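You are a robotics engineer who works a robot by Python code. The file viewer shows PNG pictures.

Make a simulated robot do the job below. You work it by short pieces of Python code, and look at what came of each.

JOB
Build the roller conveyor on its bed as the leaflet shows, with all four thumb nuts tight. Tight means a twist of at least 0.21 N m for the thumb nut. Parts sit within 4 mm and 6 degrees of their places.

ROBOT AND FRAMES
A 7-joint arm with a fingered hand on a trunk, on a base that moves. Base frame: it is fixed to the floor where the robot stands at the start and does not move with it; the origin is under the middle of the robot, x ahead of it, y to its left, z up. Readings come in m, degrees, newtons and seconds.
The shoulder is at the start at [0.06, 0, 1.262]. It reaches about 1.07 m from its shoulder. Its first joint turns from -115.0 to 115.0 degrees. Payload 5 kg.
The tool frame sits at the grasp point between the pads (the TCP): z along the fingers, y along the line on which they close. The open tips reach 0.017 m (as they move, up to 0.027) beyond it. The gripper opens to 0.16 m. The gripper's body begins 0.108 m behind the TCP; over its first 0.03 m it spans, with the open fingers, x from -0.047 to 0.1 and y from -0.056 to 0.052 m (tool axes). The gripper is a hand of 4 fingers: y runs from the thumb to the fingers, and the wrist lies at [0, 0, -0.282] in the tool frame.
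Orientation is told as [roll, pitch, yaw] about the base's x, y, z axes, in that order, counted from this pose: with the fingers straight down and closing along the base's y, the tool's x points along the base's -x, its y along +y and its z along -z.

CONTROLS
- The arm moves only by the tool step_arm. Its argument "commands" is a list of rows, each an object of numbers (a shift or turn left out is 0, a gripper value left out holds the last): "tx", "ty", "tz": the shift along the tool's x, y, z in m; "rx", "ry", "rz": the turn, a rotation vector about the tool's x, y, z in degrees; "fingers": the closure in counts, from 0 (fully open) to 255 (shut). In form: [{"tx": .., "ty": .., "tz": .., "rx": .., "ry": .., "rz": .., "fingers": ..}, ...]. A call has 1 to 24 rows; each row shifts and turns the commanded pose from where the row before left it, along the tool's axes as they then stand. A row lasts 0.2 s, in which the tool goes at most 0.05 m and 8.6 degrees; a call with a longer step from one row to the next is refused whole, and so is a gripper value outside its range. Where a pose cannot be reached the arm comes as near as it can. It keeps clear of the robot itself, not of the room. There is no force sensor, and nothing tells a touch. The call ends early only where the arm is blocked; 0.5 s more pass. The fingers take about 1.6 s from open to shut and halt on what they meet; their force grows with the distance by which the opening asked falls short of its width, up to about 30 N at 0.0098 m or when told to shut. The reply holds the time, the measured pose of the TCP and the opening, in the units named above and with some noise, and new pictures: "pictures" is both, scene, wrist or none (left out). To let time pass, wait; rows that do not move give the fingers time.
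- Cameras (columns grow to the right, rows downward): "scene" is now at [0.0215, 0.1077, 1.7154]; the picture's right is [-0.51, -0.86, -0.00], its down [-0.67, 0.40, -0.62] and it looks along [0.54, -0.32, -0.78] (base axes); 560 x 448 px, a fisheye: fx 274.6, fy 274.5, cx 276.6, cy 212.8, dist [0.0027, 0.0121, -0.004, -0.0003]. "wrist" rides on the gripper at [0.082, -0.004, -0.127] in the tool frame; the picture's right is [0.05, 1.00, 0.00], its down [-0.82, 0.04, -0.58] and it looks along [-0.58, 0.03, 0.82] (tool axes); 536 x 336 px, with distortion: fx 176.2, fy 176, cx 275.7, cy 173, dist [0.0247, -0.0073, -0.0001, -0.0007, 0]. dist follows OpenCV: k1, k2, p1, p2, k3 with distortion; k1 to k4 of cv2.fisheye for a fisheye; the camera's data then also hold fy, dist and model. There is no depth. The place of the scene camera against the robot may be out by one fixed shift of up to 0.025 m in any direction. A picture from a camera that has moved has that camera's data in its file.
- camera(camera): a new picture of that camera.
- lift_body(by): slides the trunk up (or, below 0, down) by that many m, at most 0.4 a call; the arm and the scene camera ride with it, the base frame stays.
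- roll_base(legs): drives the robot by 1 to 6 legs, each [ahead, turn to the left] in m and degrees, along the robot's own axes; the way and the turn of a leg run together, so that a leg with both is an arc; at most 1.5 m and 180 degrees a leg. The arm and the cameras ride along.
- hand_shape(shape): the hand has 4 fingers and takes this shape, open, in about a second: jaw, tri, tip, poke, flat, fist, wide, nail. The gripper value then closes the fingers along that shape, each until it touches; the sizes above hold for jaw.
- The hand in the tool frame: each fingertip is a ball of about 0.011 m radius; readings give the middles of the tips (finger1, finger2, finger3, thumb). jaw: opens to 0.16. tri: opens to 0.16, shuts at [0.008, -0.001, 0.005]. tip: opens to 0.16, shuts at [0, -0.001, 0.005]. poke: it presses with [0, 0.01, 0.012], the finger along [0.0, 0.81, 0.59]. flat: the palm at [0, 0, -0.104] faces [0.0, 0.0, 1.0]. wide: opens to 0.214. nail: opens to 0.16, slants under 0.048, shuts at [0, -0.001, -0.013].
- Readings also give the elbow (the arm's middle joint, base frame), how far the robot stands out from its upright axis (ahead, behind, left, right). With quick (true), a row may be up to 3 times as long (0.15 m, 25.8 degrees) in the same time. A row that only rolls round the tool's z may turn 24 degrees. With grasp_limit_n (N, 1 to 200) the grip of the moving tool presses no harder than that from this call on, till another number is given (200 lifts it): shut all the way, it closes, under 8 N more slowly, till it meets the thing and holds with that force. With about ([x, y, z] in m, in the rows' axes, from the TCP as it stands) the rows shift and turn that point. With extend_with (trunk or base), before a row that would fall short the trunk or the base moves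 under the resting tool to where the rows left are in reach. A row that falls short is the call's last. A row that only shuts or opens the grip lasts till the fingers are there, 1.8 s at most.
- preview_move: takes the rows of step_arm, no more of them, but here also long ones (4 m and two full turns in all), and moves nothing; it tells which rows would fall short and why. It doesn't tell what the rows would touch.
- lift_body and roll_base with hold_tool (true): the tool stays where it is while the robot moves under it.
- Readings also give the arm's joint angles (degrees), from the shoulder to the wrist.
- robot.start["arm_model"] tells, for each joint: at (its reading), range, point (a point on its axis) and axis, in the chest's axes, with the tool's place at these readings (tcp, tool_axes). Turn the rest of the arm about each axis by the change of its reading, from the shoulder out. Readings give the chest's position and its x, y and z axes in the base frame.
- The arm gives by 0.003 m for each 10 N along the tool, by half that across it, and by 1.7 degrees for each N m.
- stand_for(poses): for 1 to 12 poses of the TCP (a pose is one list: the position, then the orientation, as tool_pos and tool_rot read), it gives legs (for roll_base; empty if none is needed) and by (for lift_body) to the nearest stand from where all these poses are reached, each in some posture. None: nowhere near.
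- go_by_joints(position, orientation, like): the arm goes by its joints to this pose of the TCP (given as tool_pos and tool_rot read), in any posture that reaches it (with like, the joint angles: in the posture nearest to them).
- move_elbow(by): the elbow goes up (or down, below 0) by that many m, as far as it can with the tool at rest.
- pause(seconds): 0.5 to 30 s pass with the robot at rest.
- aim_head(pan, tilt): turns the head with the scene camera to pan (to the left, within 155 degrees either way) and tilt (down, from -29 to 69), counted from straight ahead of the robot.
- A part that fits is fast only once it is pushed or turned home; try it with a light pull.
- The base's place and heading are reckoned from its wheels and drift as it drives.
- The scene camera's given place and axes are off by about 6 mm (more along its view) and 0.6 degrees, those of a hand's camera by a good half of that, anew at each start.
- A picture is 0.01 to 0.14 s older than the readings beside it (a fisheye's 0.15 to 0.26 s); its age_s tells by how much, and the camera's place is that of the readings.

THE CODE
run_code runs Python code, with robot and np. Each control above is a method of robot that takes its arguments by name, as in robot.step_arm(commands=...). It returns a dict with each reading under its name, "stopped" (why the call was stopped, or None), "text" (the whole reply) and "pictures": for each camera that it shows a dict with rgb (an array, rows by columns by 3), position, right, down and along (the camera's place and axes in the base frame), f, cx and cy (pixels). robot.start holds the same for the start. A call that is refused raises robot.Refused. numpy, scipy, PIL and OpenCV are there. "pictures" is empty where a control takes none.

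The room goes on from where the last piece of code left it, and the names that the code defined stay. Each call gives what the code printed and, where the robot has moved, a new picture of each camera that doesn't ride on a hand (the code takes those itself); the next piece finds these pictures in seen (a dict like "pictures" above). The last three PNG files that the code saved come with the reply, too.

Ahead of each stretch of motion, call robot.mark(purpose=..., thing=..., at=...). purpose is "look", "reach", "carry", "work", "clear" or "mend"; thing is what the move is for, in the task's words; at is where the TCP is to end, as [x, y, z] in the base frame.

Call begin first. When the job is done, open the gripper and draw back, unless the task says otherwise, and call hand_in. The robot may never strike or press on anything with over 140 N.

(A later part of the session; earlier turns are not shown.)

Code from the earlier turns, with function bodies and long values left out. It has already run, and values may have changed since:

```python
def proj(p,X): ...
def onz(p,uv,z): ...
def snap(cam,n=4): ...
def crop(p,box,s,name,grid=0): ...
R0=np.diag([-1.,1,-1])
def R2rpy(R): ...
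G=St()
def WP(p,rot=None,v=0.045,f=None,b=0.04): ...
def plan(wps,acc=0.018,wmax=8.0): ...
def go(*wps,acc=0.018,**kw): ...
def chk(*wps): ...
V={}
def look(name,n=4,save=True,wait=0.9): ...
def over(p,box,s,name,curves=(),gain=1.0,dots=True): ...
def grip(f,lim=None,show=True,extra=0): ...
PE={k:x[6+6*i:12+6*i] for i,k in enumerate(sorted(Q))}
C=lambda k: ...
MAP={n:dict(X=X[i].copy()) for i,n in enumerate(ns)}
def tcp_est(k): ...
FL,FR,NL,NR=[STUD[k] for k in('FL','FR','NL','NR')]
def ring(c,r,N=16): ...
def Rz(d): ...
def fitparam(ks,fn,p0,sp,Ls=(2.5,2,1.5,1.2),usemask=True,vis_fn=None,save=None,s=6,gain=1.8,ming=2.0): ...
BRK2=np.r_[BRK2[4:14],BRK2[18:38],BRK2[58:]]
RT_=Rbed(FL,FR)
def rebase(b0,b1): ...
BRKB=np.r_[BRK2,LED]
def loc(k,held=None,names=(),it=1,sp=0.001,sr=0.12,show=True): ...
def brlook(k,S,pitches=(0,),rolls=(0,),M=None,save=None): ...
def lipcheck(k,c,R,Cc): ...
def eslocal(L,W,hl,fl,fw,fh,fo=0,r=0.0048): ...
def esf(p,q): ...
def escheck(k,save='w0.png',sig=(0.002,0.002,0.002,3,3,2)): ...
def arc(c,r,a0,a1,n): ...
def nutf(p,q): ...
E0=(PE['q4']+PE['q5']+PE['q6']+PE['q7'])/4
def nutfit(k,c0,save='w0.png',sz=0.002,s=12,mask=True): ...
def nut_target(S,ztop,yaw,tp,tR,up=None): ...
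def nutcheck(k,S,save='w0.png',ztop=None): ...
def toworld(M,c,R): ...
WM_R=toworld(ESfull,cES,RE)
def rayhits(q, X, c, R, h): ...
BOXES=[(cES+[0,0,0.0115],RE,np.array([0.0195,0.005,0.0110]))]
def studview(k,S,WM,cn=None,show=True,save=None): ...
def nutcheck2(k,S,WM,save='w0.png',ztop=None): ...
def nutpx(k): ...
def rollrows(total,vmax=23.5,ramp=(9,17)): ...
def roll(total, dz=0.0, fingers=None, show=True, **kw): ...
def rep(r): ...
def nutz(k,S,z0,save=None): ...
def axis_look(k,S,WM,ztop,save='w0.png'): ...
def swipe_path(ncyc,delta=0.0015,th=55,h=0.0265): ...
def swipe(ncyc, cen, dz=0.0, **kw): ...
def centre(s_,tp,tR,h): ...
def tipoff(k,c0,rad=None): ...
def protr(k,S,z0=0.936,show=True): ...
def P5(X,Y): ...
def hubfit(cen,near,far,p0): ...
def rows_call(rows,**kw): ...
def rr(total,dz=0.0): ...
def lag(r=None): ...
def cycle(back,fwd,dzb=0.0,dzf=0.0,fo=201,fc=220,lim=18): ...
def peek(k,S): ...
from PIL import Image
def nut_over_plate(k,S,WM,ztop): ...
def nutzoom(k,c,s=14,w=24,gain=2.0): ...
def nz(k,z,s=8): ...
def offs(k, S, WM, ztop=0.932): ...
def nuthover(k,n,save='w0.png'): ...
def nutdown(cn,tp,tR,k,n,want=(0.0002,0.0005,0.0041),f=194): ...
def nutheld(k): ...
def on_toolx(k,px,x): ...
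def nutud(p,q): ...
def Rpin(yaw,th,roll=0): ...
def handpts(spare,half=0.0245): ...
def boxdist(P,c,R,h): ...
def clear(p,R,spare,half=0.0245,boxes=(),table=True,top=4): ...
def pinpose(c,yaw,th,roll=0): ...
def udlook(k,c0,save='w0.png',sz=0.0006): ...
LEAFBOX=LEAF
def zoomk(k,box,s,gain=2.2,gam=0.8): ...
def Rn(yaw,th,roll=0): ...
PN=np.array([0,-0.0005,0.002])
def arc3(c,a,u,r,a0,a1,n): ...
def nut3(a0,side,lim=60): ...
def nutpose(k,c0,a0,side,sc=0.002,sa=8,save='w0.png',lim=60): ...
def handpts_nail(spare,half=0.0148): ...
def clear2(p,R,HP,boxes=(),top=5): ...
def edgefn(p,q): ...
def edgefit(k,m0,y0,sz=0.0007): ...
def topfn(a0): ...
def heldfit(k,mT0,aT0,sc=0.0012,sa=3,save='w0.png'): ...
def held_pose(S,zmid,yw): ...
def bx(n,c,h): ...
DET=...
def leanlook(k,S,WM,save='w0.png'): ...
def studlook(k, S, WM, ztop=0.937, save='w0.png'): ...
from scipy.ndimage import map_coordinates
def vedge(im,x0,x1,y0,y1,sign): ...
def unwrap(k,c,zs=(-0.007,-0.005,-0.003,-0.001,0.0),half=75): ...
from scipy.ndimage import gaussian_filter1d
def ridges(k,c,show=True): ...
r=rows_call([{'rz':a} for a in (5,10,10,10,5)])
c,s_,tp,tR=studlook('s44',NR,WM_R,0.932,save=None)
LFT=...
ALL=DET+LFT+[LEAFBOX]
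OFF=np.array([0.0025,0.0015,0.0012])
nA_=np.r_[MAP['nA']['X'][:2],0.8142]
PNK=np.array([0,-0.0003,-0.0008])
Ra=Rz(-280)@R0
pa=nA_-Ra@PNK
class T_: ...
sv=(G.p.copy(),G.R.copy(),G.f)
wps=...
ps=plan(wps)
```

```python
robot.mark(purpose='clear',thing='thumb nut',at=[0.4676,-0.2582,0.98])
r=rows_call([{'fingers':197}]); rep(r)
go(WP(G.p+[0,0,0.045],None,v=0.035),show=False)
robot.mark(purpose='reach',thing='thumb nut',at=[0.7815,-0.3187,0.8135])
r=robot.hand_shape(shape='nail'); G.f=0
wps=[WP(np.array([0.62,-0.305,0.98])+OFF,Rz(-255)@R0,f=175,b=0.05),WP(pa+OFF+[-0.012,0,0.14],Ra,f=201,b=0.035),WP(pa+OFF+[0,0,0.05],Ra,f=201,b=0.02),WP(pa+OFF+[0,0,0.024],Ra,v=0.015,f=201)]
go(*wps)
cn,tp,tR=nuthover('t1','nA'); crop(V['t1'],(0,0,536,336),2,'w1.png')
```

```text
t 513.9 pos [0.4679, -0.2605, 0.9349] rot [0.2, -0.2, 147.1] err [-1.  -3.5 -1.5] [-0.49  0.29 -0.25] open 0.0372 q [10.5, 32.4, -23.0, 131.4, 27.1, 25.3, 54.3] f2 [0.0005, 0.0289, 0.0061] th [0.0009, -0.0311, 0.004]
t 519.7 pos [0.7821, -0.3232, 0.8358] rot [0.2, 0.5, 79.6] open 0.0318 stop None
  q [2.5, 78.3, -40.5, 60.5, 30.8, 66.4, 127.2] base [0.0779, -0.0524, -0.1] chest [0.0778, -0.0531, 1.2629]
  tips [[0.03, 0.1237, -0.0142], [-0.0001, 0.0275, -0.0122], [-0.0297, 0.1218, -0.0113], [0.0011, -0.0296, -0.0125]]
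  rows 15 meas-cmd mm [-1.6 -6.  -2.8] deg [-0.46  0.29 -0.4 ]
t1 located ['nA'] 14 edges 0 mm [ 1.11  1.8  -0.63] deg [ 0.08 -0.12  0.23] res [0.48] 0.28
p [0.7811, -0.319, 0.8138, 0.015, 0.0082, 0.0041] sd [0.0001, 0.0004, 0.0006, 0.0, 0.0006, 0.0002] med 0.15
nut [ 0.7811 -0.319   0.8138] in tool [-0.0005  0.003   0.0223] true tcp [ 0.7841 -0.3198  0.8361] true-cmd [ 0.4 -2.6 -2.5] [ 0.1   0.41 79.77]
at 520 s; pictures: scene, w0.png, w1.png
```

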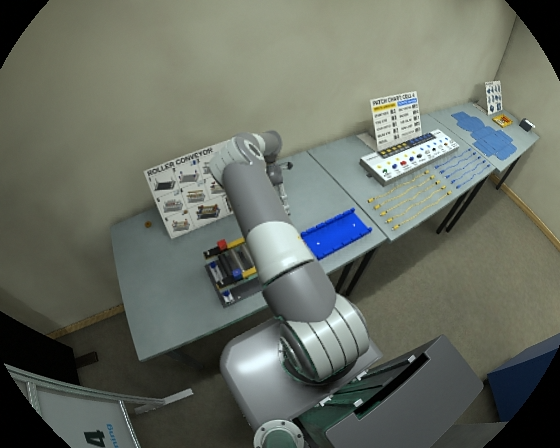

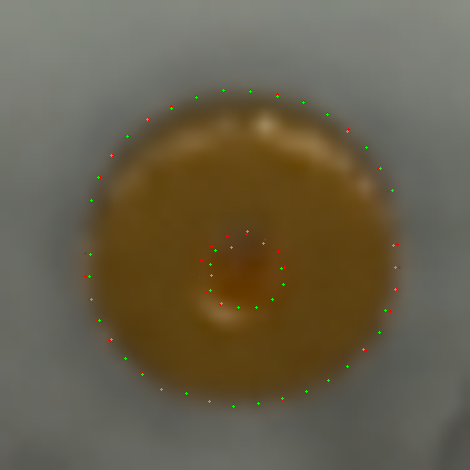

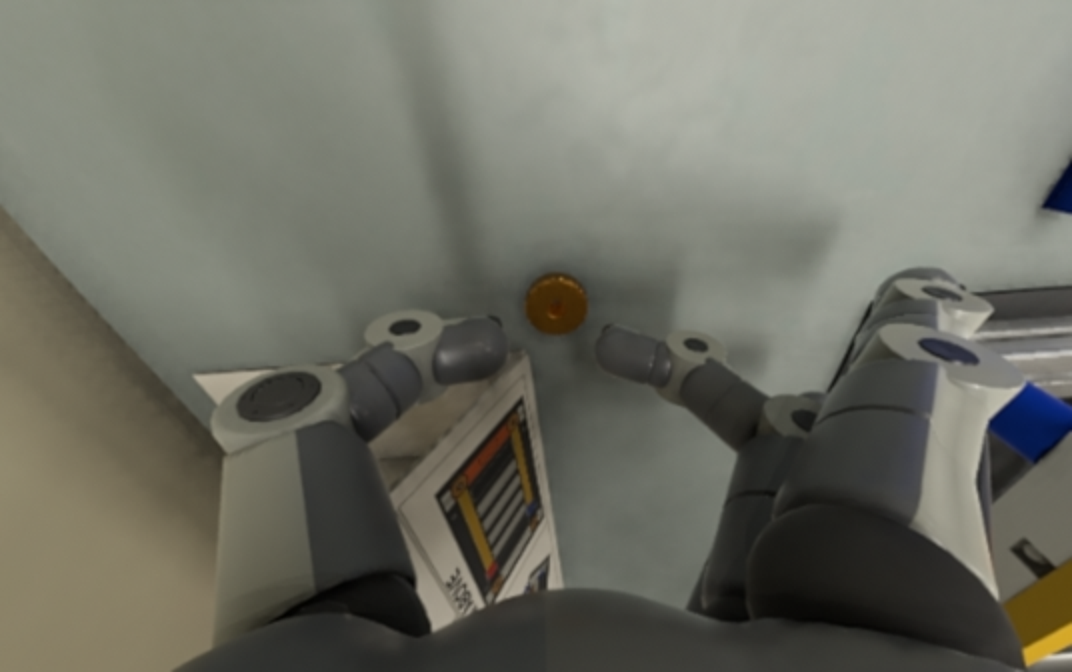

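```python
cn,tp,tR=nutdown(cn,tp,tR,'t2','nA',want=(0.0,0.0,-0.0010),f=203)
Image.fromarray(zoomk('t2',(200,120,350,210),8,1.6)).save('w1.png')
```

```text
t 521.0 pos [0.7794, -0.3214, 0.8141] rot [0.2, 0.5, 79.6] open 0.0322 stop None
  q [2.9, 80.3, -39.8, 59.8, 32.1, 64.6, 127.6] base [0.0779, -0.0524, -0.1] chest [0.0777, -0.0531, 1.2628]
  tips [[0.0305, 0.1251, -0.0147], [-0.0001, 0.0275, -0.0122], [-0.0302, 0.1245, -0.0151], [0.0003, -0.0292, -0.0136]]
  rows 4 meas-cmd mm [-1.3 -5.1 -1.2] deg [-0.46  0.29 -0.4 ]
t2 located [] 9 edges 0 mm [ 0.59  1.74 -0.79] deg [ 0.03 -0.07  0.17] res [] 0.21
p [0.781, -0.3186, 0.8136, 0.015, 0.0084, 0.0042] sd [0.0002, 0.0005, 0.0006, 0.0, 0.0006, 0.0002] med 0.1
nut [ 0.781  -0.3186  0.8136] in tool [-0.0004 -0.0002 -0.0012] true tcp [ 0.7808 -0.319   0.8124] true-cmd [ 0.1 -2.6 -2.9] [-0.01  0.42 79.77]
at 521 s; pictures: scene, w0.png, w1.png
```

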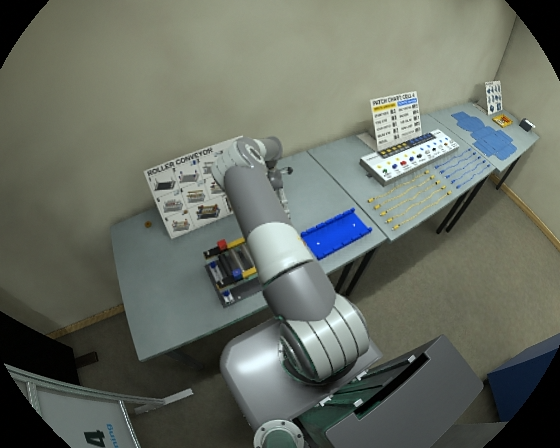

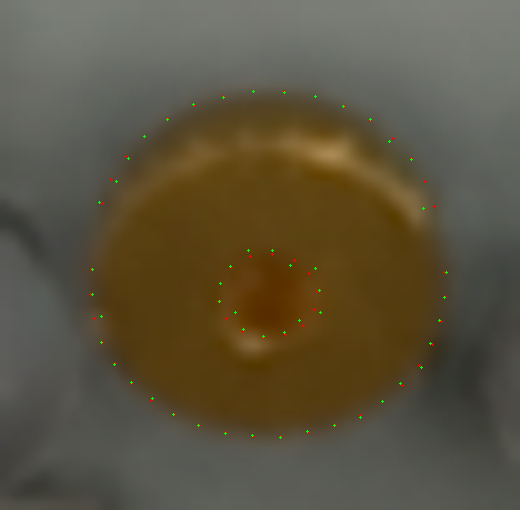

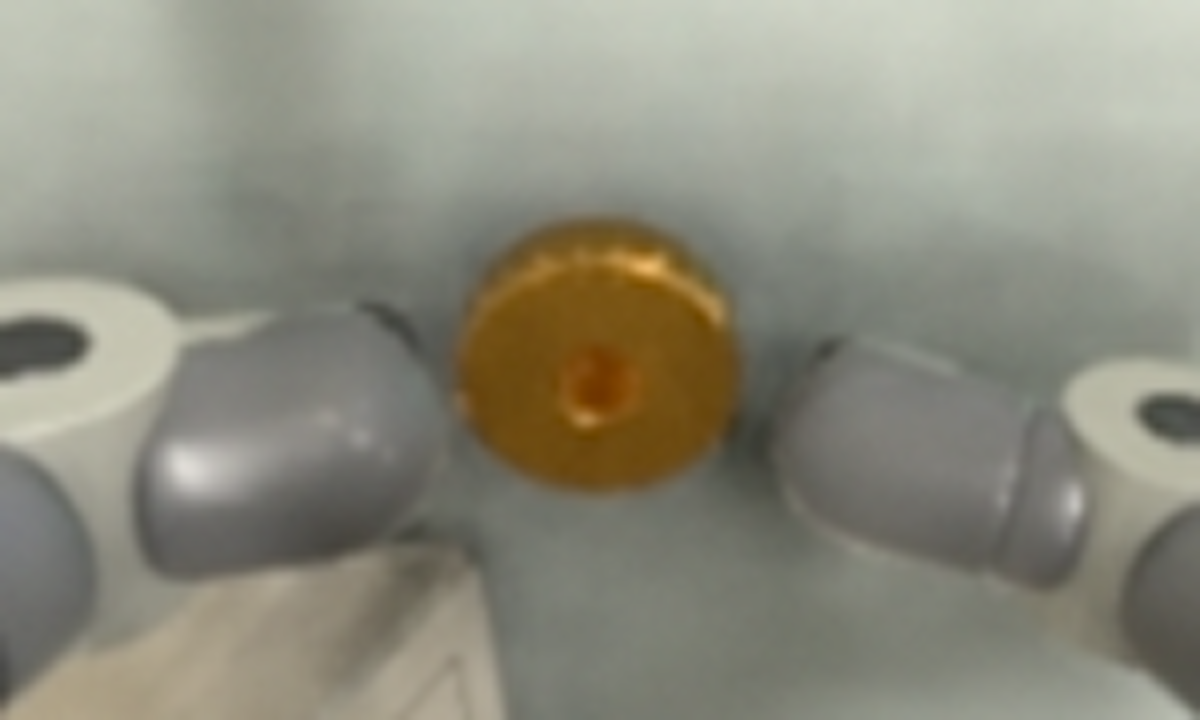

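```python
r=grip(255,8); MAP['nA']['on']=False
robot.mark(purpose='carry',thing='thumb nut',at=[0.4797,0.0319,0.937])
go(WP(G.p+[0,0,0.018],None,v=0.008))
look('t3',4,save=False,wait=0.0); PE['t3']=E0.copy()
mT,aT=heldfit('t3',np.array([-0.0003,0,0.0033]),np.array([0,0,1.]))
Image.fromarray(zoomk('t3',(200,120,350,210),8,1.6)).save('w1.png')
```

```text
t 522.5 pos [0.7795, -0.3214, 0.8141] rot [0.2, 0.5, 79.6] open 0.0201 stop None
  q [2.9, 80.3, -39.8, 59.8, 32.1, 64.6, 127.7] base [0.0779, -0.0524, -0.1] chest [0.0778, -0.0531, 1.2628]
  tips [[0.0297, 0.1119, -0.0048], [-0.0003, 0.0204, -0.0117], [-0.0294, 0.1122, -0.0051], [-0.0001, -0.0255, -0.0139]]
t 523.5 pos [0.7792, -0.3223, 0.8321] rot [0.1, 0.5, 79.6] open 0.0197 stop None
  q [2.4, 78.3, -40.2, 61.3, 31.4, 65.5, 127.1] base [0.0779, -0.0524, -0.1] chest [0.0776, -0.053, 1.2628]
  tips [[0.0308, 0.0946, 0.0039], [-0.0003, 0.0204, -0.0117], [-0.0307, 0.099, 0.0029], [-0.0001, -0.0255, -0.0139]]
  rows 3 meas-cmd mm [-1.5 -6.  -1.2] deg [-0.47  0.19 -0.4 ]
p [0.7793, -0.3194, 0.8276, 0.0013, 0.0005] sd [0.0002, 0.0004, 0.0007, 0.0003, 0.0005] med 0.16
   t3 mid in tool [-0.0003 -0.0004  0.0034] axis in tool [0.067 0.011 0.998] pitch -3.8 side 0.6
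at 524 s; pictures: scene, w0.png, w1.png
```

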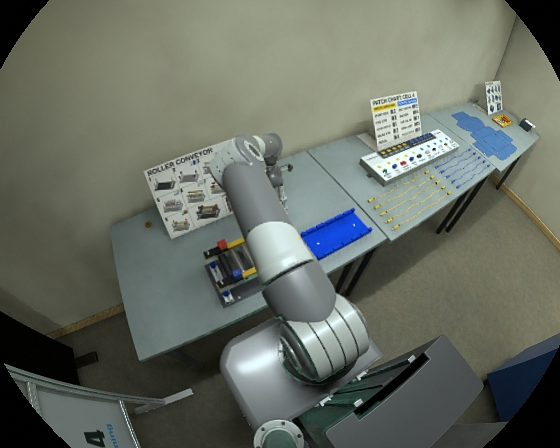

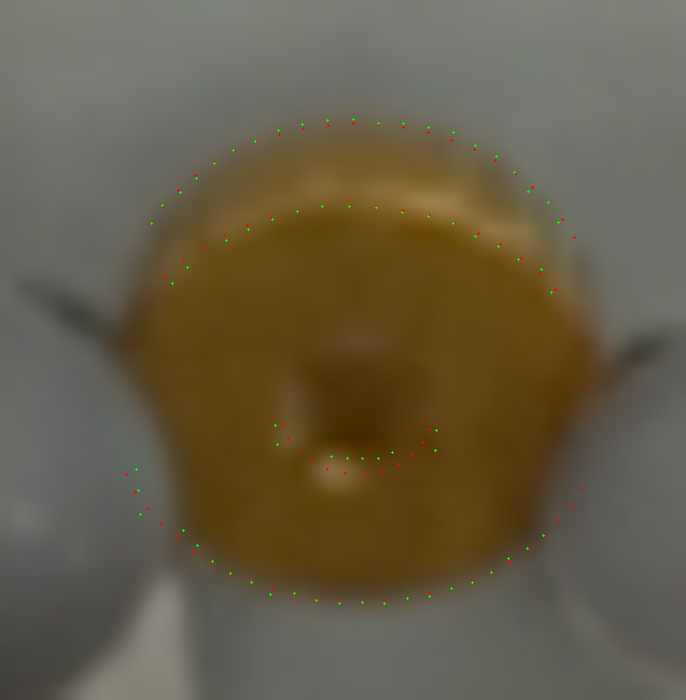

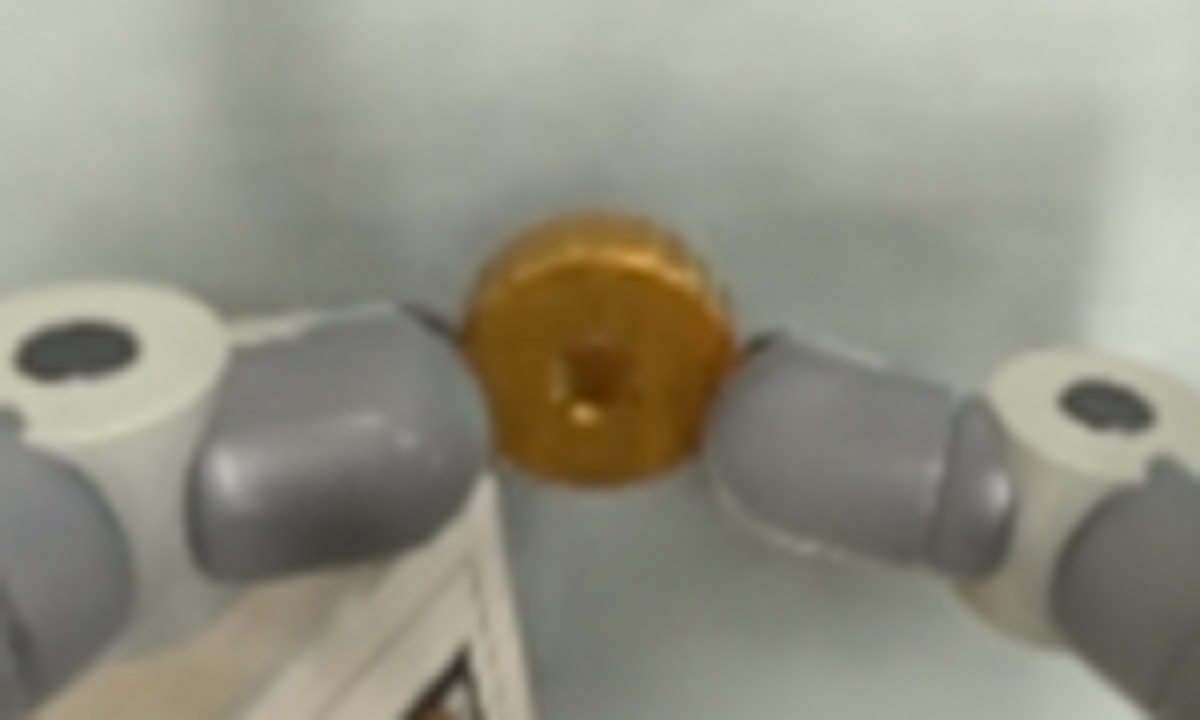

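```python
aT=np.array([0,0,1.]); mT=np.array([-0.0001,-0.0004,0.0036])
tp,tR=tcp_est('t3'); dRc=G.R@tR.T; OFF=np.array([0.002,0.0022,0.0018])
Rs=Rz(-220)@R0; ps_=np.r_[NL[:2],0.937+0.0095+0.021]-Rs@mT
wps=[WP(np.array([0.775,-0.318,0.975])+OFF,None,v=0.04,b=0.05),WP(ps_+OFF+[0.03,-0.035,0.02],dRc@Rs,b=0.04),WP(ps_+OFF,dRc@Rs,v=0.02)]
ps=plan(wps); print([clear2(p_-OFF,R_,handpts_nail(1,0.0225),ALL,1)[0] for p_,R_,f_ in ps]); chk(*wps)
go(*wps)
WM_NL=toworld(BRKB,np.r_[NL[:2],0.917],RT_); WM_FL=toworld(BRK2,np.r_[FL[:2],0.917],RT_)
BOXES+= [(np.r_[S[:2],0.931]+RT_@np.array([-0.0555,0,0]),RT_,np.array([0.013,0.0098,0.014])) for S in (NL,FL)]
def naillook(k,S,WM,save='w0.png',box=(215,100,335,210)):
    look(k,4,save=False,wait=0.15); PE[k]=E0.copy(); tp,tR=tcp_est(k)
    loc(k,(tp+tR@mT,np.eye(3),np.array([0.016,0.016,0.010]))); tp,tR=tcp_est(k)
    top=nutfit(k,tp+tR@(mT-0.0045*aT),save=None,sz=0.0005,mask=False); bot=top-[0,0,0.014]
    s_=studview(k,S,WM,top,show=True,save='w2.png')
    print('  top in tool',np.round(tR.T@(top-tp)*1e3,1),'bottom-tip: local',np.round((bot-s_-[0,0,0.019])*1e3,1),'map',np.round((bot-np.r_[S[:2],0.937])*1e3,1),'true-cmd',np.round((tp-G.p)*1e3,1),'tilt',np.round(R2rpy(tR)[:2],1))
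    q=C(k); cv=[(proj(q,nutf(np.r_[top,0.015,0.009,0.0043],q)[:,:3]),(255,0,0)),(proj(q,ring(s_+[0,0,0.019],0.003)[:,:3]),(0,255,0)),(proj(q,ring(s_-[0,0,0.001],0.004)[:,:3]),(0,128,255)),(proj(q,ring(np.r_[S[:2],0.937],0.003)[:,:3]),(255,255,0))]
    over(V[k],box,9,save,cv,gain=1.5)
    return bot,s_,tp,tR
bot,s_,tp,tR=naillook('t4',NL,WM_NL)
```

```text
[('leaf-th', 18.8), ('leaf-th2', 27.7), ('leaf-th2', 43.6), ('leaf-th2', 62.6), ('nutFR-sptip', 54.1), ('nutFR-sptip', 35.4), ('nutFR-sptip', 26.7), ('nutFR-sptip', 28.5), ('nutFR-sptip', 40.4), ('fin-sptip', 60.5), ('blockF-thtip', 51.7), ('blockF-thtip', 45.2), ('blockN-sptip', 47.2), ('blockN-ftip', 42.4), ('blockN-ftip', 37.2), ('blockN-sptip', 31.6), ('blockN-sptip', 27.9)]
17 rows: every row is in reach
fingertips at the last pose, as now bent (base frame): [[0.444, -0.062, 0.966], [0.469, 0.015, 0.981], [0.395, -0.026, 0.967], [0.498, 0.049, 0.984]]
t 527.4 pos [0.4806, 0.0297, 0.9717] rot [0.1, -0.1, 140.0] open 0.0 stop None
  q [-44.4, 25.6, -32.8, 137.9, 27.8, 28.1, 104.3] base [0.0779, -0.0524, -0.1] chest [0.0777, -0.0529, 1.2628]
  tips [[0.0303, 0.1003, 0.0028], [0.0, 0.0073, -0.012], [-0.0297, 0.1003, 0.0017], [0.0004, -0.0118, -0.0133]]
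  rows 17 meas-cmd mm [-0.9 -4.  -1.2] deg [-0.35  0.16 -0.28]
t4 located [] 0 edges 0 mm [-0.22  1.26 -0.96] deg [ 0.02 -0.11  0.22] res [] 0.0
p [0.48, 0.0342, 0.9696, 0.015, 0.0088, 0.0043] sd [0.0005, 0.0004, 0.0005, 0.0, 0.0008, 0.0003] med 0.14
['t4'] c [0.479  0.0326 0.9182] dmm [-0.74  0.68  0.24] ddeg [-0.07 -0.08 -0.42] sd [0.29 0.12 0.52] [0.14 0.15 0.2 ] n 55 med px 0.22
  top in tool [-0.5 -0.2 -0.8] bottom-tip: local [ 1.   1.6 18.3] map [ 0.3  2.3 18.6] true-cmd [-1.3  0.  -4.2] tilt [-0.1 -0.2]
at 527 s; pictures: scene, w2.png, w0.png
```

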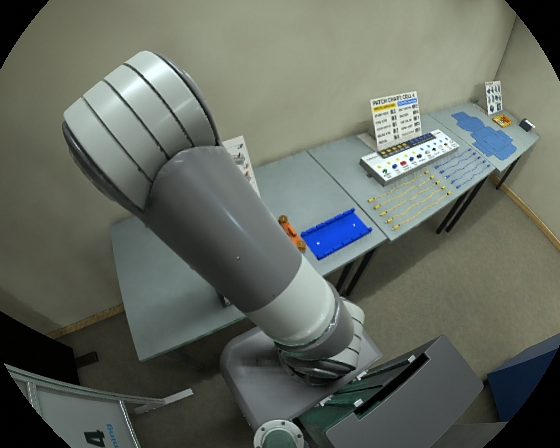

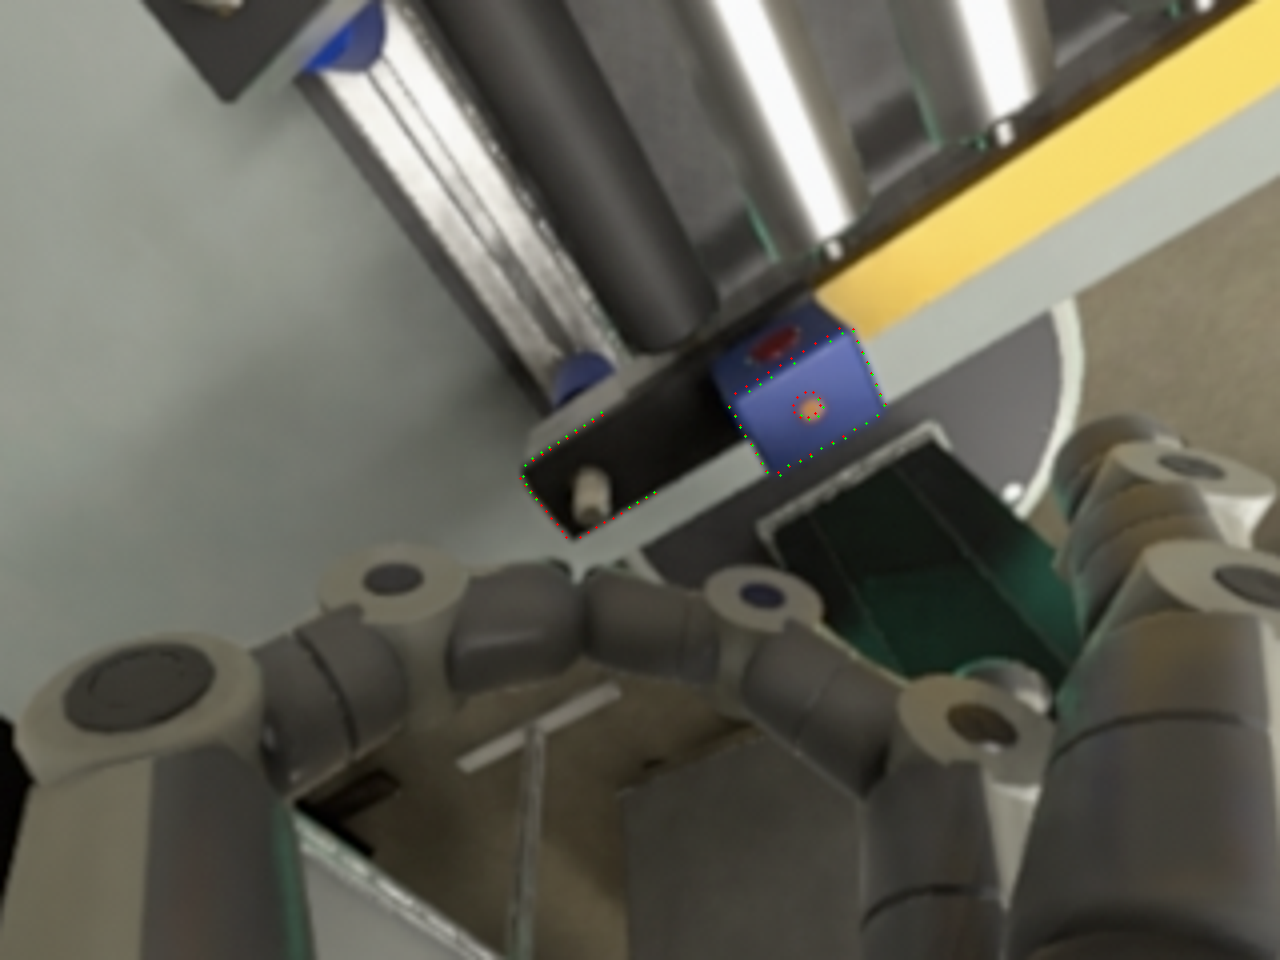

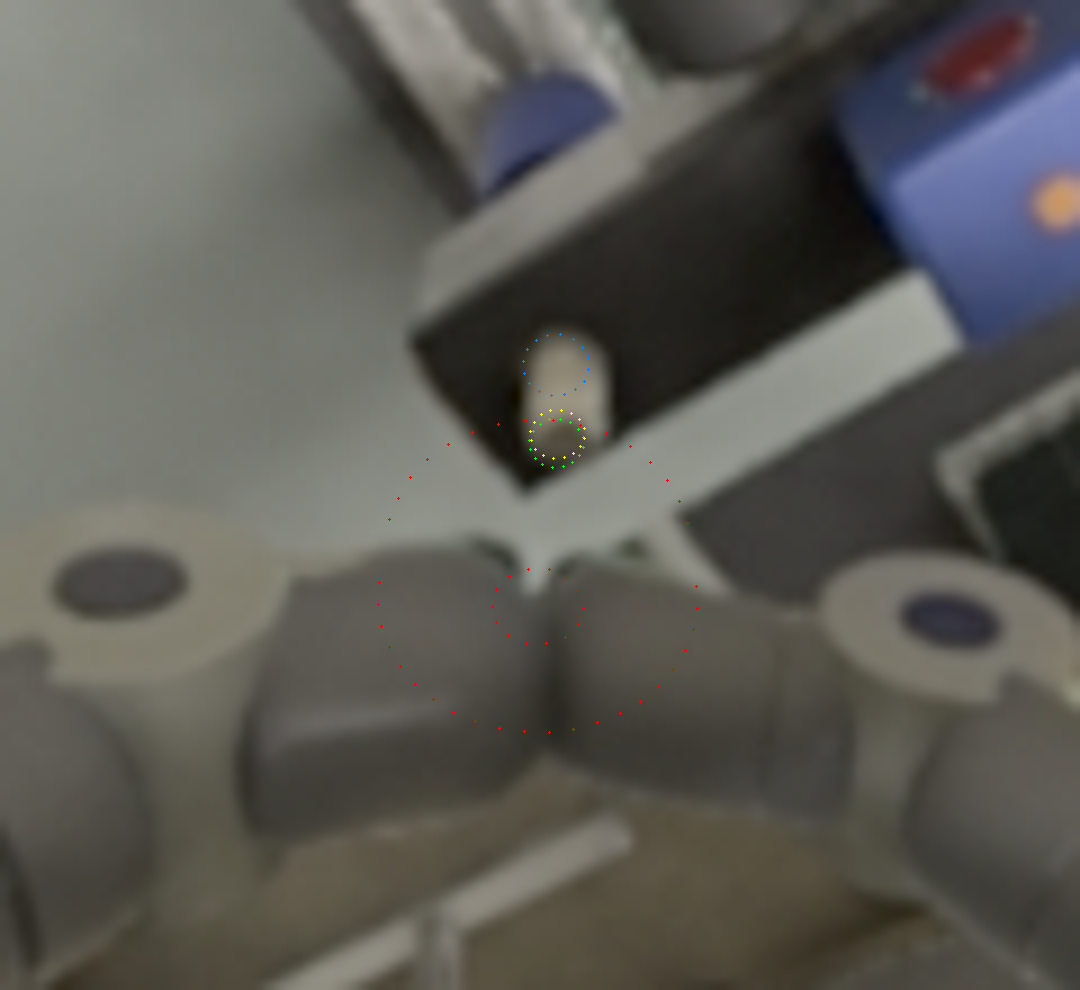

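```python
look('t5',8,save=False,wait=0.3); crop(V['t5'],(0,0,536,336),3,'w0.png')
ps2=snap('scene',8); Image.fromarray(ps2['rgb']).resize((1400,1120),Image.BICUBIC).save('w1.png')
```

```text
at 527 s; pictures: w0.png, w1.png
```

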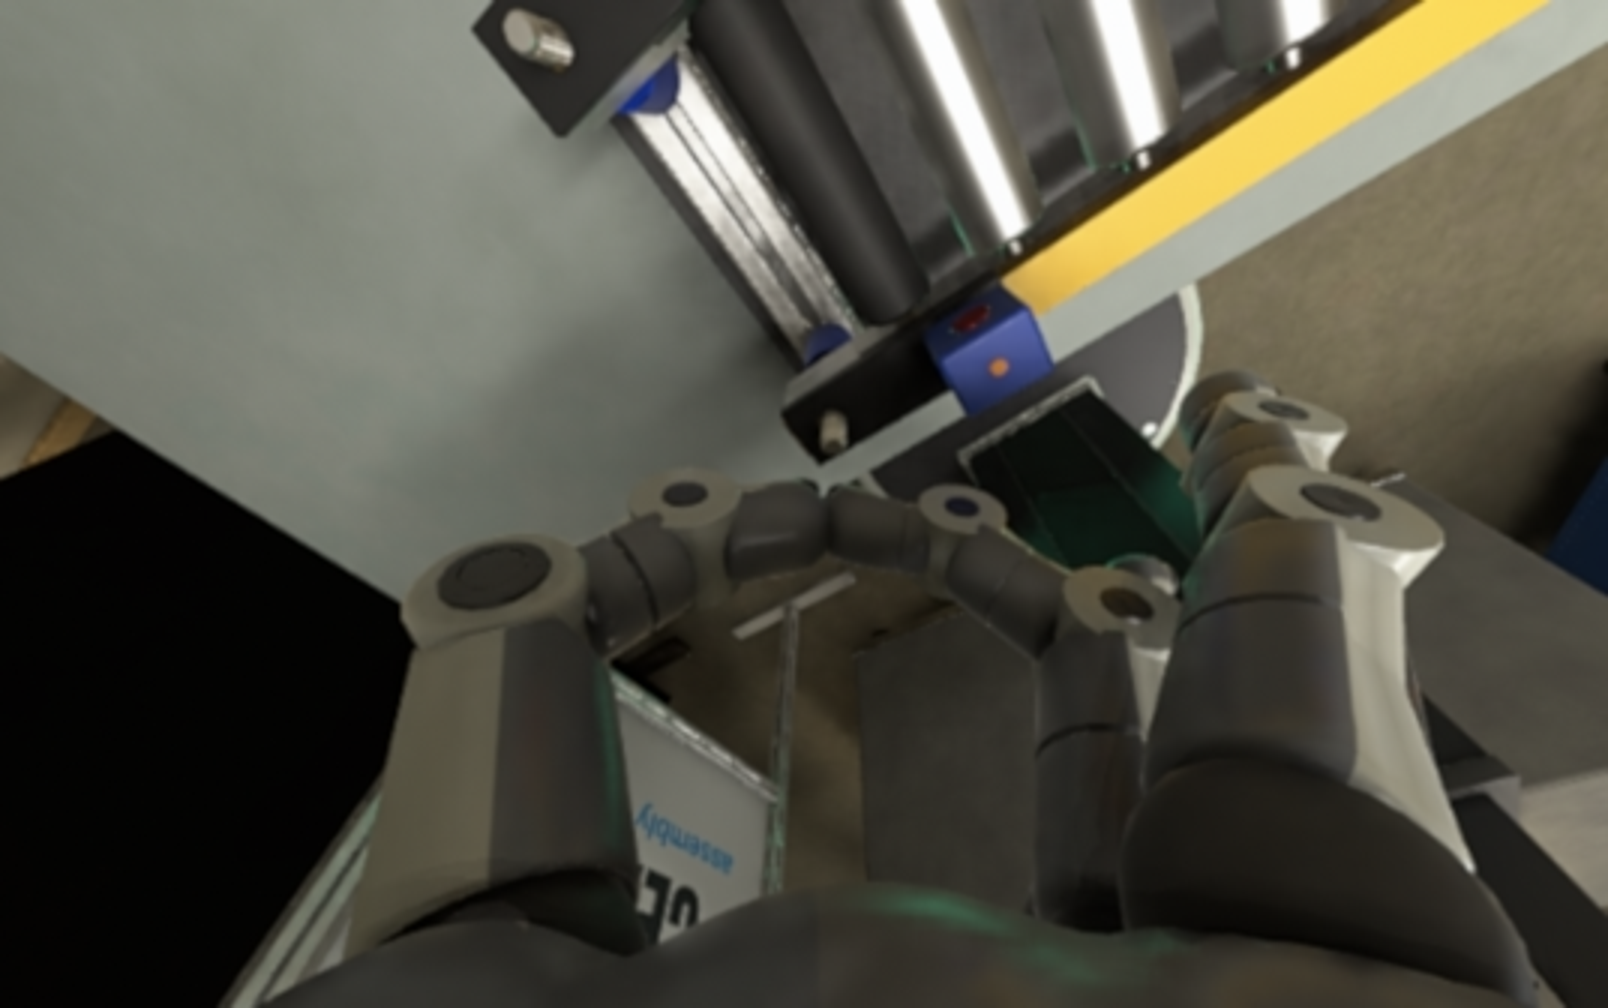

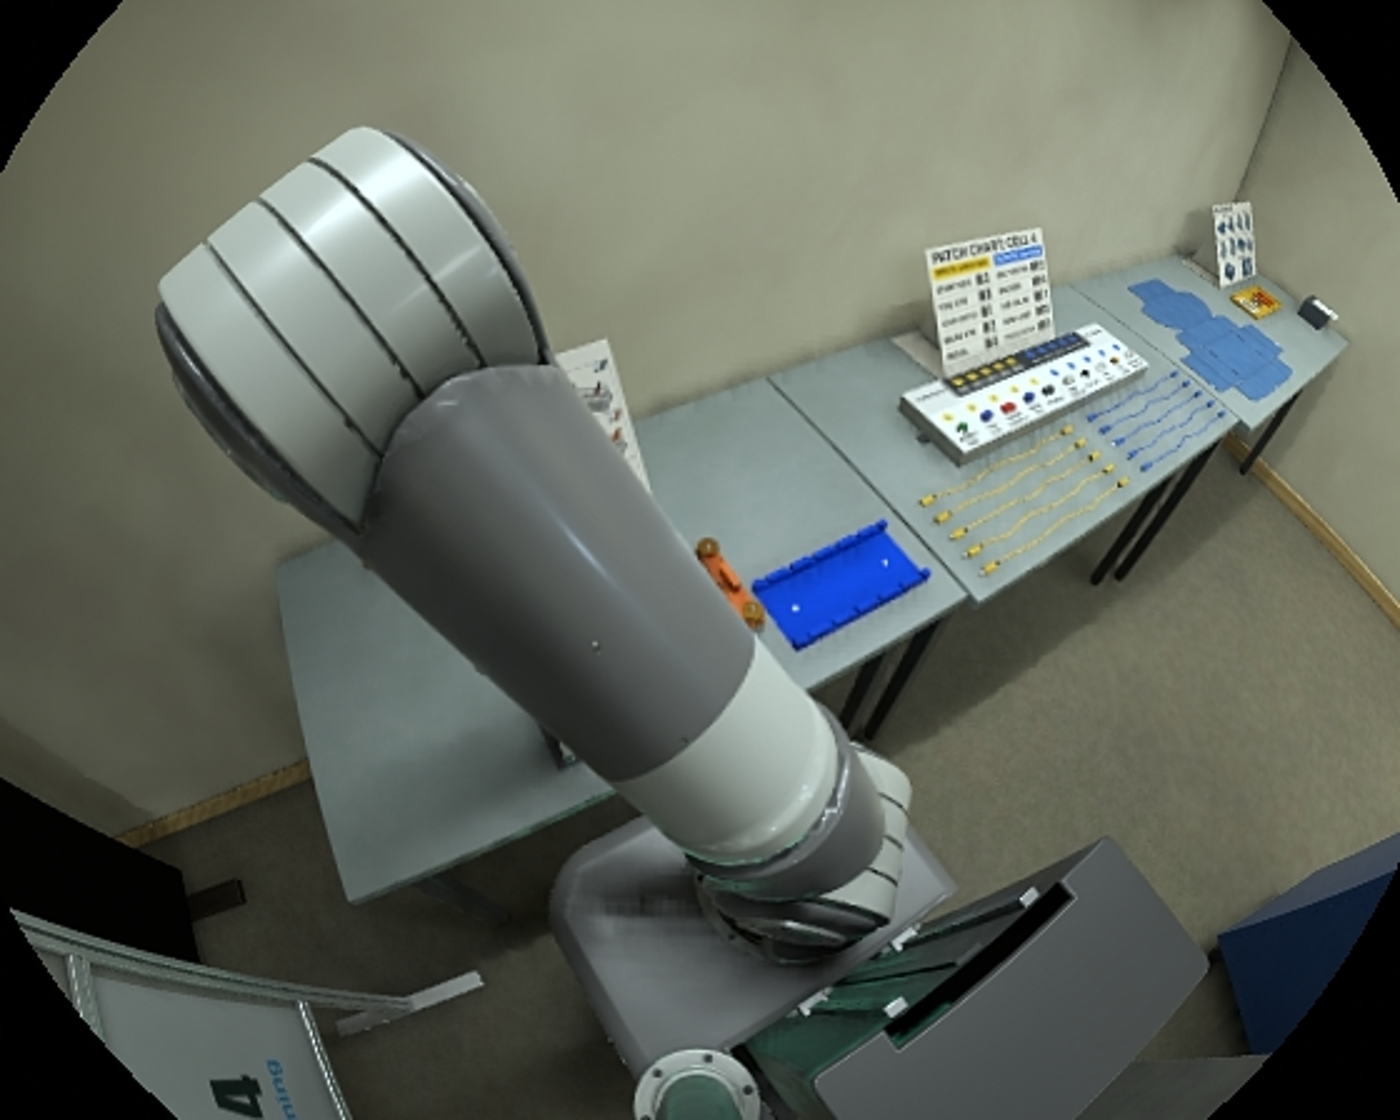

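```python
robot.mark(purpose='mend',thing='thumb nut',at=[0.66,-0.19,1.05])
go(WP(G.p+[0.02,-0.02,0.05],None,f=200,b=0.04),WP([0.66,-0.19,1.05],Rz(-182)@R0,f=120))
look('t6',8,save=False,wait=0.6); crop(V['t6'],(0,0,536,336),3,'w0.png')
ps2=snap('scene',8); Image.fromarray(ps2['rgb'][120:380,80:400]).resize((1280,1040),Image.BICUBIC).save('w1.png')
```

```text
t 530.0 pos [0.66, -0.194, 1.0464] rot [0.2, -0.3, 177.6] open 0.0852 stop None
  q [-8.6, 34.1, -29.7, 103.4, 6.4, 56.3, 45.8] base [0.0779, -0.0525, -0.1] chest [0.0775, -0.0529, 1.2628]
  tips [[0.03, 0.125, -0.0148], [0.0001, 0.0519, 0.0062], [-0.0304, 0.1236, -0.0137], [0.0004, -0.0546, 0.0045]]
  rows 10 meas-cmd mm [ 0.  -4.  -3.6] deg [-0.19  0.31 -0.4 ]
at 530 s; pictures: scene, w0.png, w1.png
```

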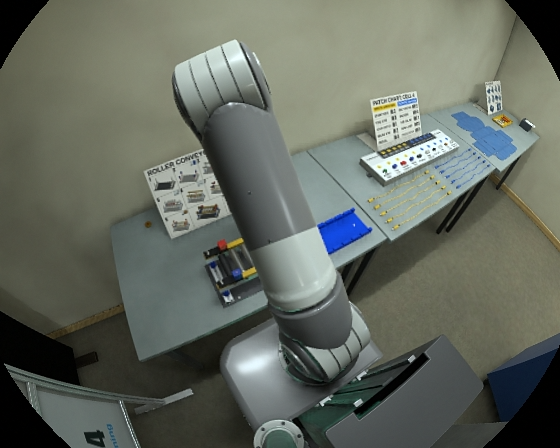

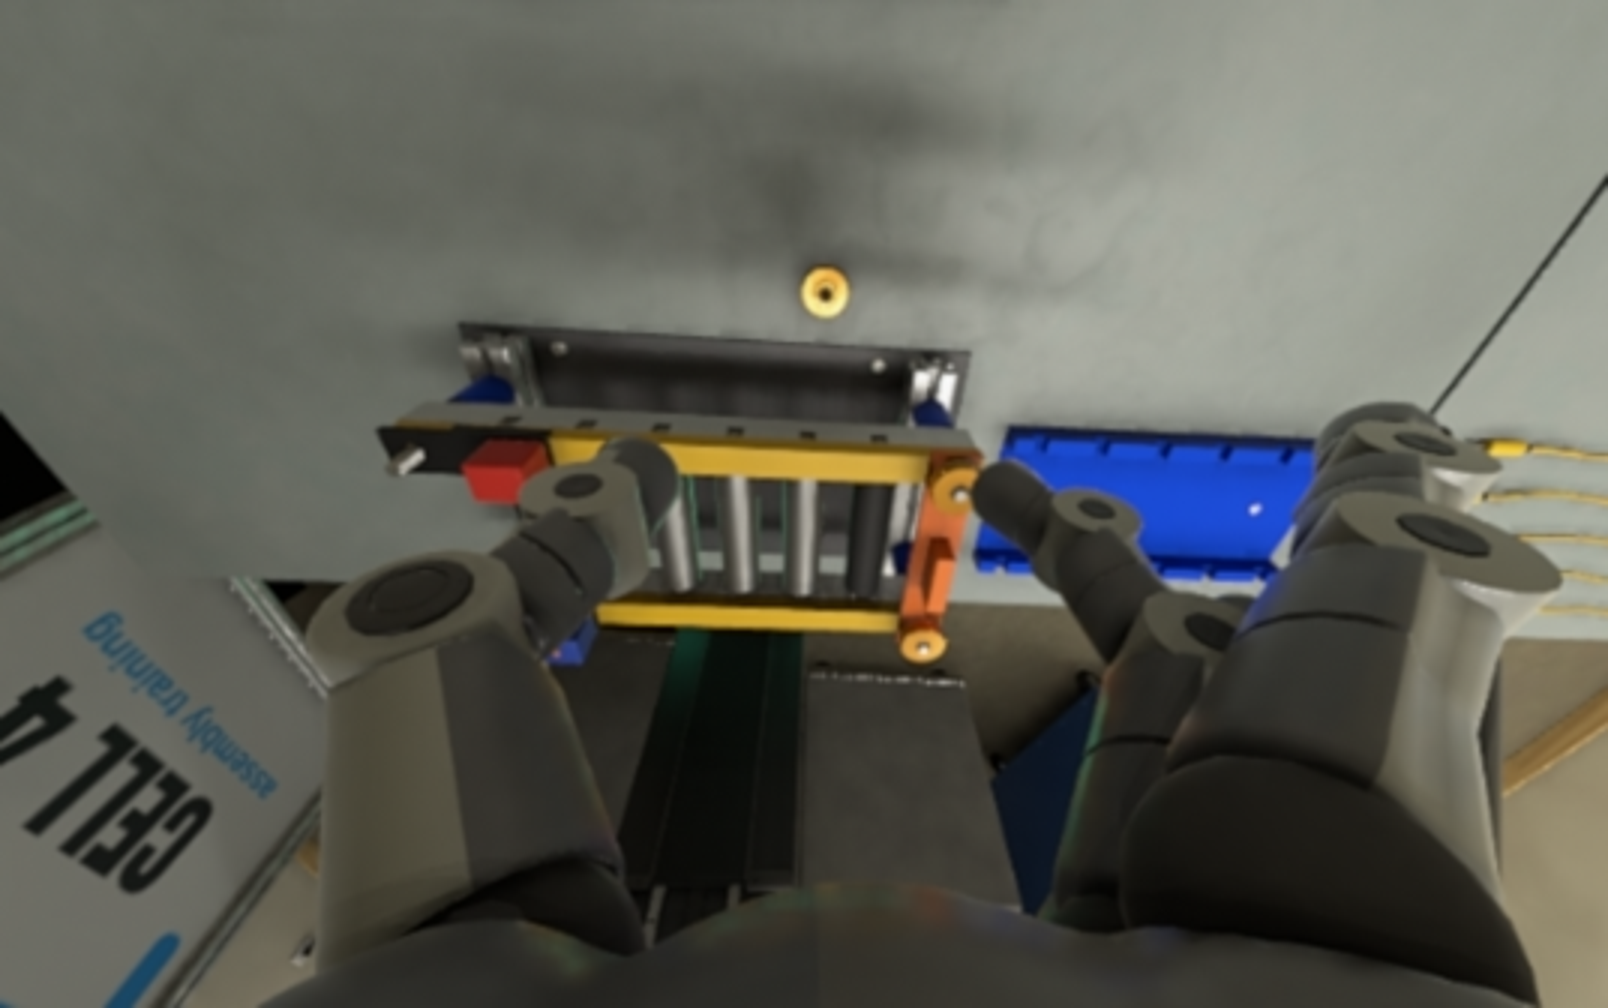

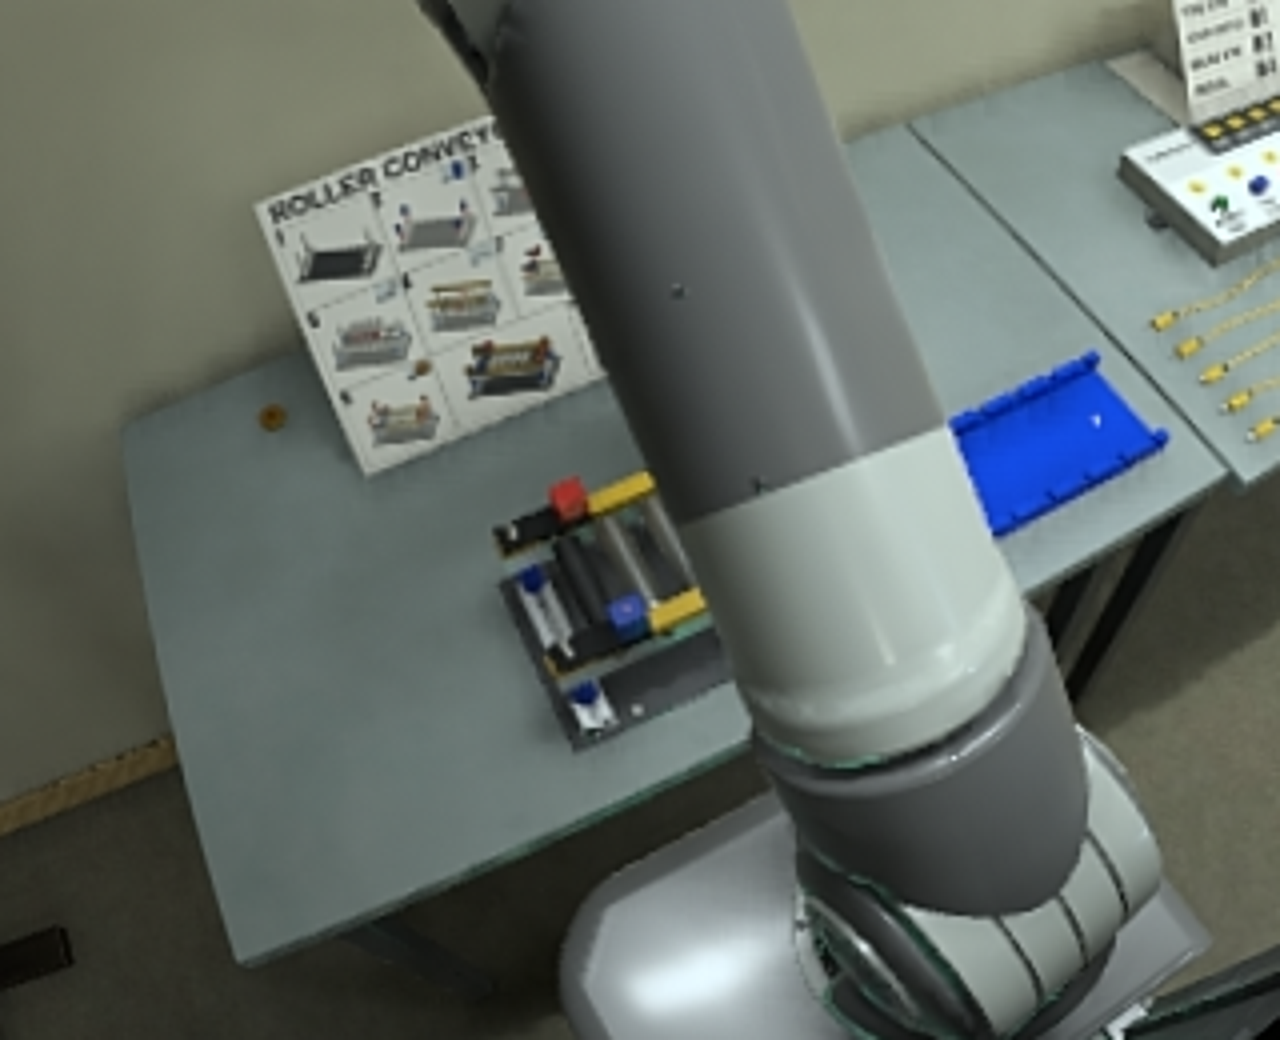

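```python
PE['t6']=E0.copy(); loc('t6',it=2); q=C('t6')
c0=np.array(onz(q,np.array([[274.9,97.2]]),0.8093)).reshape(3)
p=fitparam(['t6'],nutud,np.r_[c0,0.005,0.0074],[.003,.003,.0005,.0003,.0002],save='w0.png',s=24,gain=1.0,usemask=False); NU=p[:3].copy()
tp,tR=tcp_est('t6'); print('true-cmd',tp-G.p)
for px in [(193,392),(137,411),(121,400),(97,356),(75,348)]: print(px,np.round(onz(ps2,np.array([px],float),0.02),2))
print('table corners',np.round(onz(ps2,np.array([[111,227.],[140,360]]),0.8005),3))
yaw=-180; R=Rn(yaw,-27.5,-0.3); pg=NU+[0,0,0.003]-R@PN
print('grasp',clear2(pg,R,handpts_nail(0,0.018),ALL,7))
mC=np.array([0.0046,0,0.0085]); N2=np.array([0.66,0.19,0.8155])
Rb=Rn(-240,59,13.5); pb=N2-Rb@mC; print('stand',clear2(pb,Rb,handpts_nail(1),ALL,7),pb-0.282*Rb[:,2])
pc,Rc=pinpose(N2+[0,0,0.002],-240,-30,0); print('regrip',clear2(pc,Rc,handpts(0,0.031),ALL,9)); print('regrip open',clear2(pc+[0,0,0.034],Rc,handpts(0,0.092),ALL,4))
mT=np.array([0.0018,-0.0005,0.0068]); aT=np.array([-0.87,-0.04,0.49]); aT/=np.linalg.norm(aT)
for yw in (-240,-255,-270):
    pe,Re=held_pose(NL,0.9325,yw); print('stud',yw,clear2(pe,Re,handpts(1,0.031),ALL,5),pe-0.282*Re[:,2])
pe,Re=held_pose(NL,0.9325,-255)
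chk(WP(pg,R)); chk(WP(pg,R),WP([0.70,0.05,0.84],Rn(-190,-15,2)),WP(pb,Rb)); chk(WP(pg,R),WP([0.70,0.05,0.84],Rn(-190,-15,2)),WP(pb,Rb),WP(pc,Rc),WP(pe,Re))
```

```text
t6 located ['sFR', 'sFL'] 0 edges 57 mm [-0.16  1.3   0.23] deg [ 0.12 -0.15  0.28] res [0.15 0.44] 0.29
p [0.6603, -0.1912, 0.8092, 0.005, 0.0075] sd [0.0002, 0.0002, 0.0005, 0.0003, 0.0002] med 0.17
true-cmd [-0.0018 -0.0011 -0.0019]
(193, 392) [[0.36 0.47 0.02]]
(137, 411) [[0.39 0.86 0.02]]
(121, 400) [[0.49 0.94 0.02]]
(97, 356) [[0.83 1.02 0.02]]
(75, 348) [[0.95 1.19 0.02]]
table corners [[1.051 0.378 0.801]
 [0.416 0.409 0.8  ]]
grasp [('table-sptip', 0.9), ('table-sp', 10.8), ('table-thtip', 13.0), ('table-ftip', 13.1), ('table-th', 16.5), ('table-f', 17.1), ('rail-th', 22.3)]
stand [('table-sptip', -0.9), ('table-th', -0.3), ('table-sp', 3.9), ('table-thtip', 5.8), ('table-th2', 10.9), ('table-ftip', 13.9), ('table-body', 17.3)] [0.5638 0.4247 0.9572]
regrip [('table-thtip', 5.2), ('table-ftip', 6.3), ('table-sptip', 14.1), ('table-th', 17.4), ('table-f', 19.9), ('table-sp', 23.0), ('rail-sptip', 30.4), ('rail-sp', 31.2), ('barF-sp2', 38.2)]
regrip open [('table-thtip', 36.0), ('barF-sp', 36.2), ('barF-sp2', 38.2), ('barF-sptip', 42.9)]
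stud -240 [('plN-thtip', 9.0), ('plN-ftip', 9.4), ('barN-thtip', 13.2), ('barN-ftip', 14.6), ('blockN-ftip', 20.4)] [0.3579 0.2531 1.0726]
stud -255 [('plN-thtip', 10.8), ('plN-ftip', 11.4), ('barN-thtip', 16.1), ('barN-ftip', 16.6), ('plN-th', 22.4)] [0.4193 0.2771 1.0726]
stud -270 [('plN-ftip', 12.0), ('plN-thtip', 12.6), ('barN-ftip', 17.2), ('barN-thtip', 17.9), ('plN-th', 23.1)] [0.4849 0.2844 1.0726]
8 rows: every row is in reach
fingertips at the last pose, as now bent (base frame): [[0.694, -0.322, 0.812], [0.657, -0.249, 0.807], [0.64, -0.32, 0.839], [0.658, -0.142, 0.808]]
23 rows: every row is in reach
fingertips at the last pose, as now bent (base frame): [[0.559, 0.135, 0.874], [0.614, 0.164, 0.821], [0.534, 0.156, 0.824], [0.704, 0.216, 0.796]]
46 rows: every row is in reach
fingertips at the last pose, as now bent (base frame): [[0.359, 0.002, 0.971], [0.429, 0.016, 0.931], [0.35, 0.029, 0.918], [0.532, 0.045, 0.927]]
at 530 s; pictures: scene, w0.png
```

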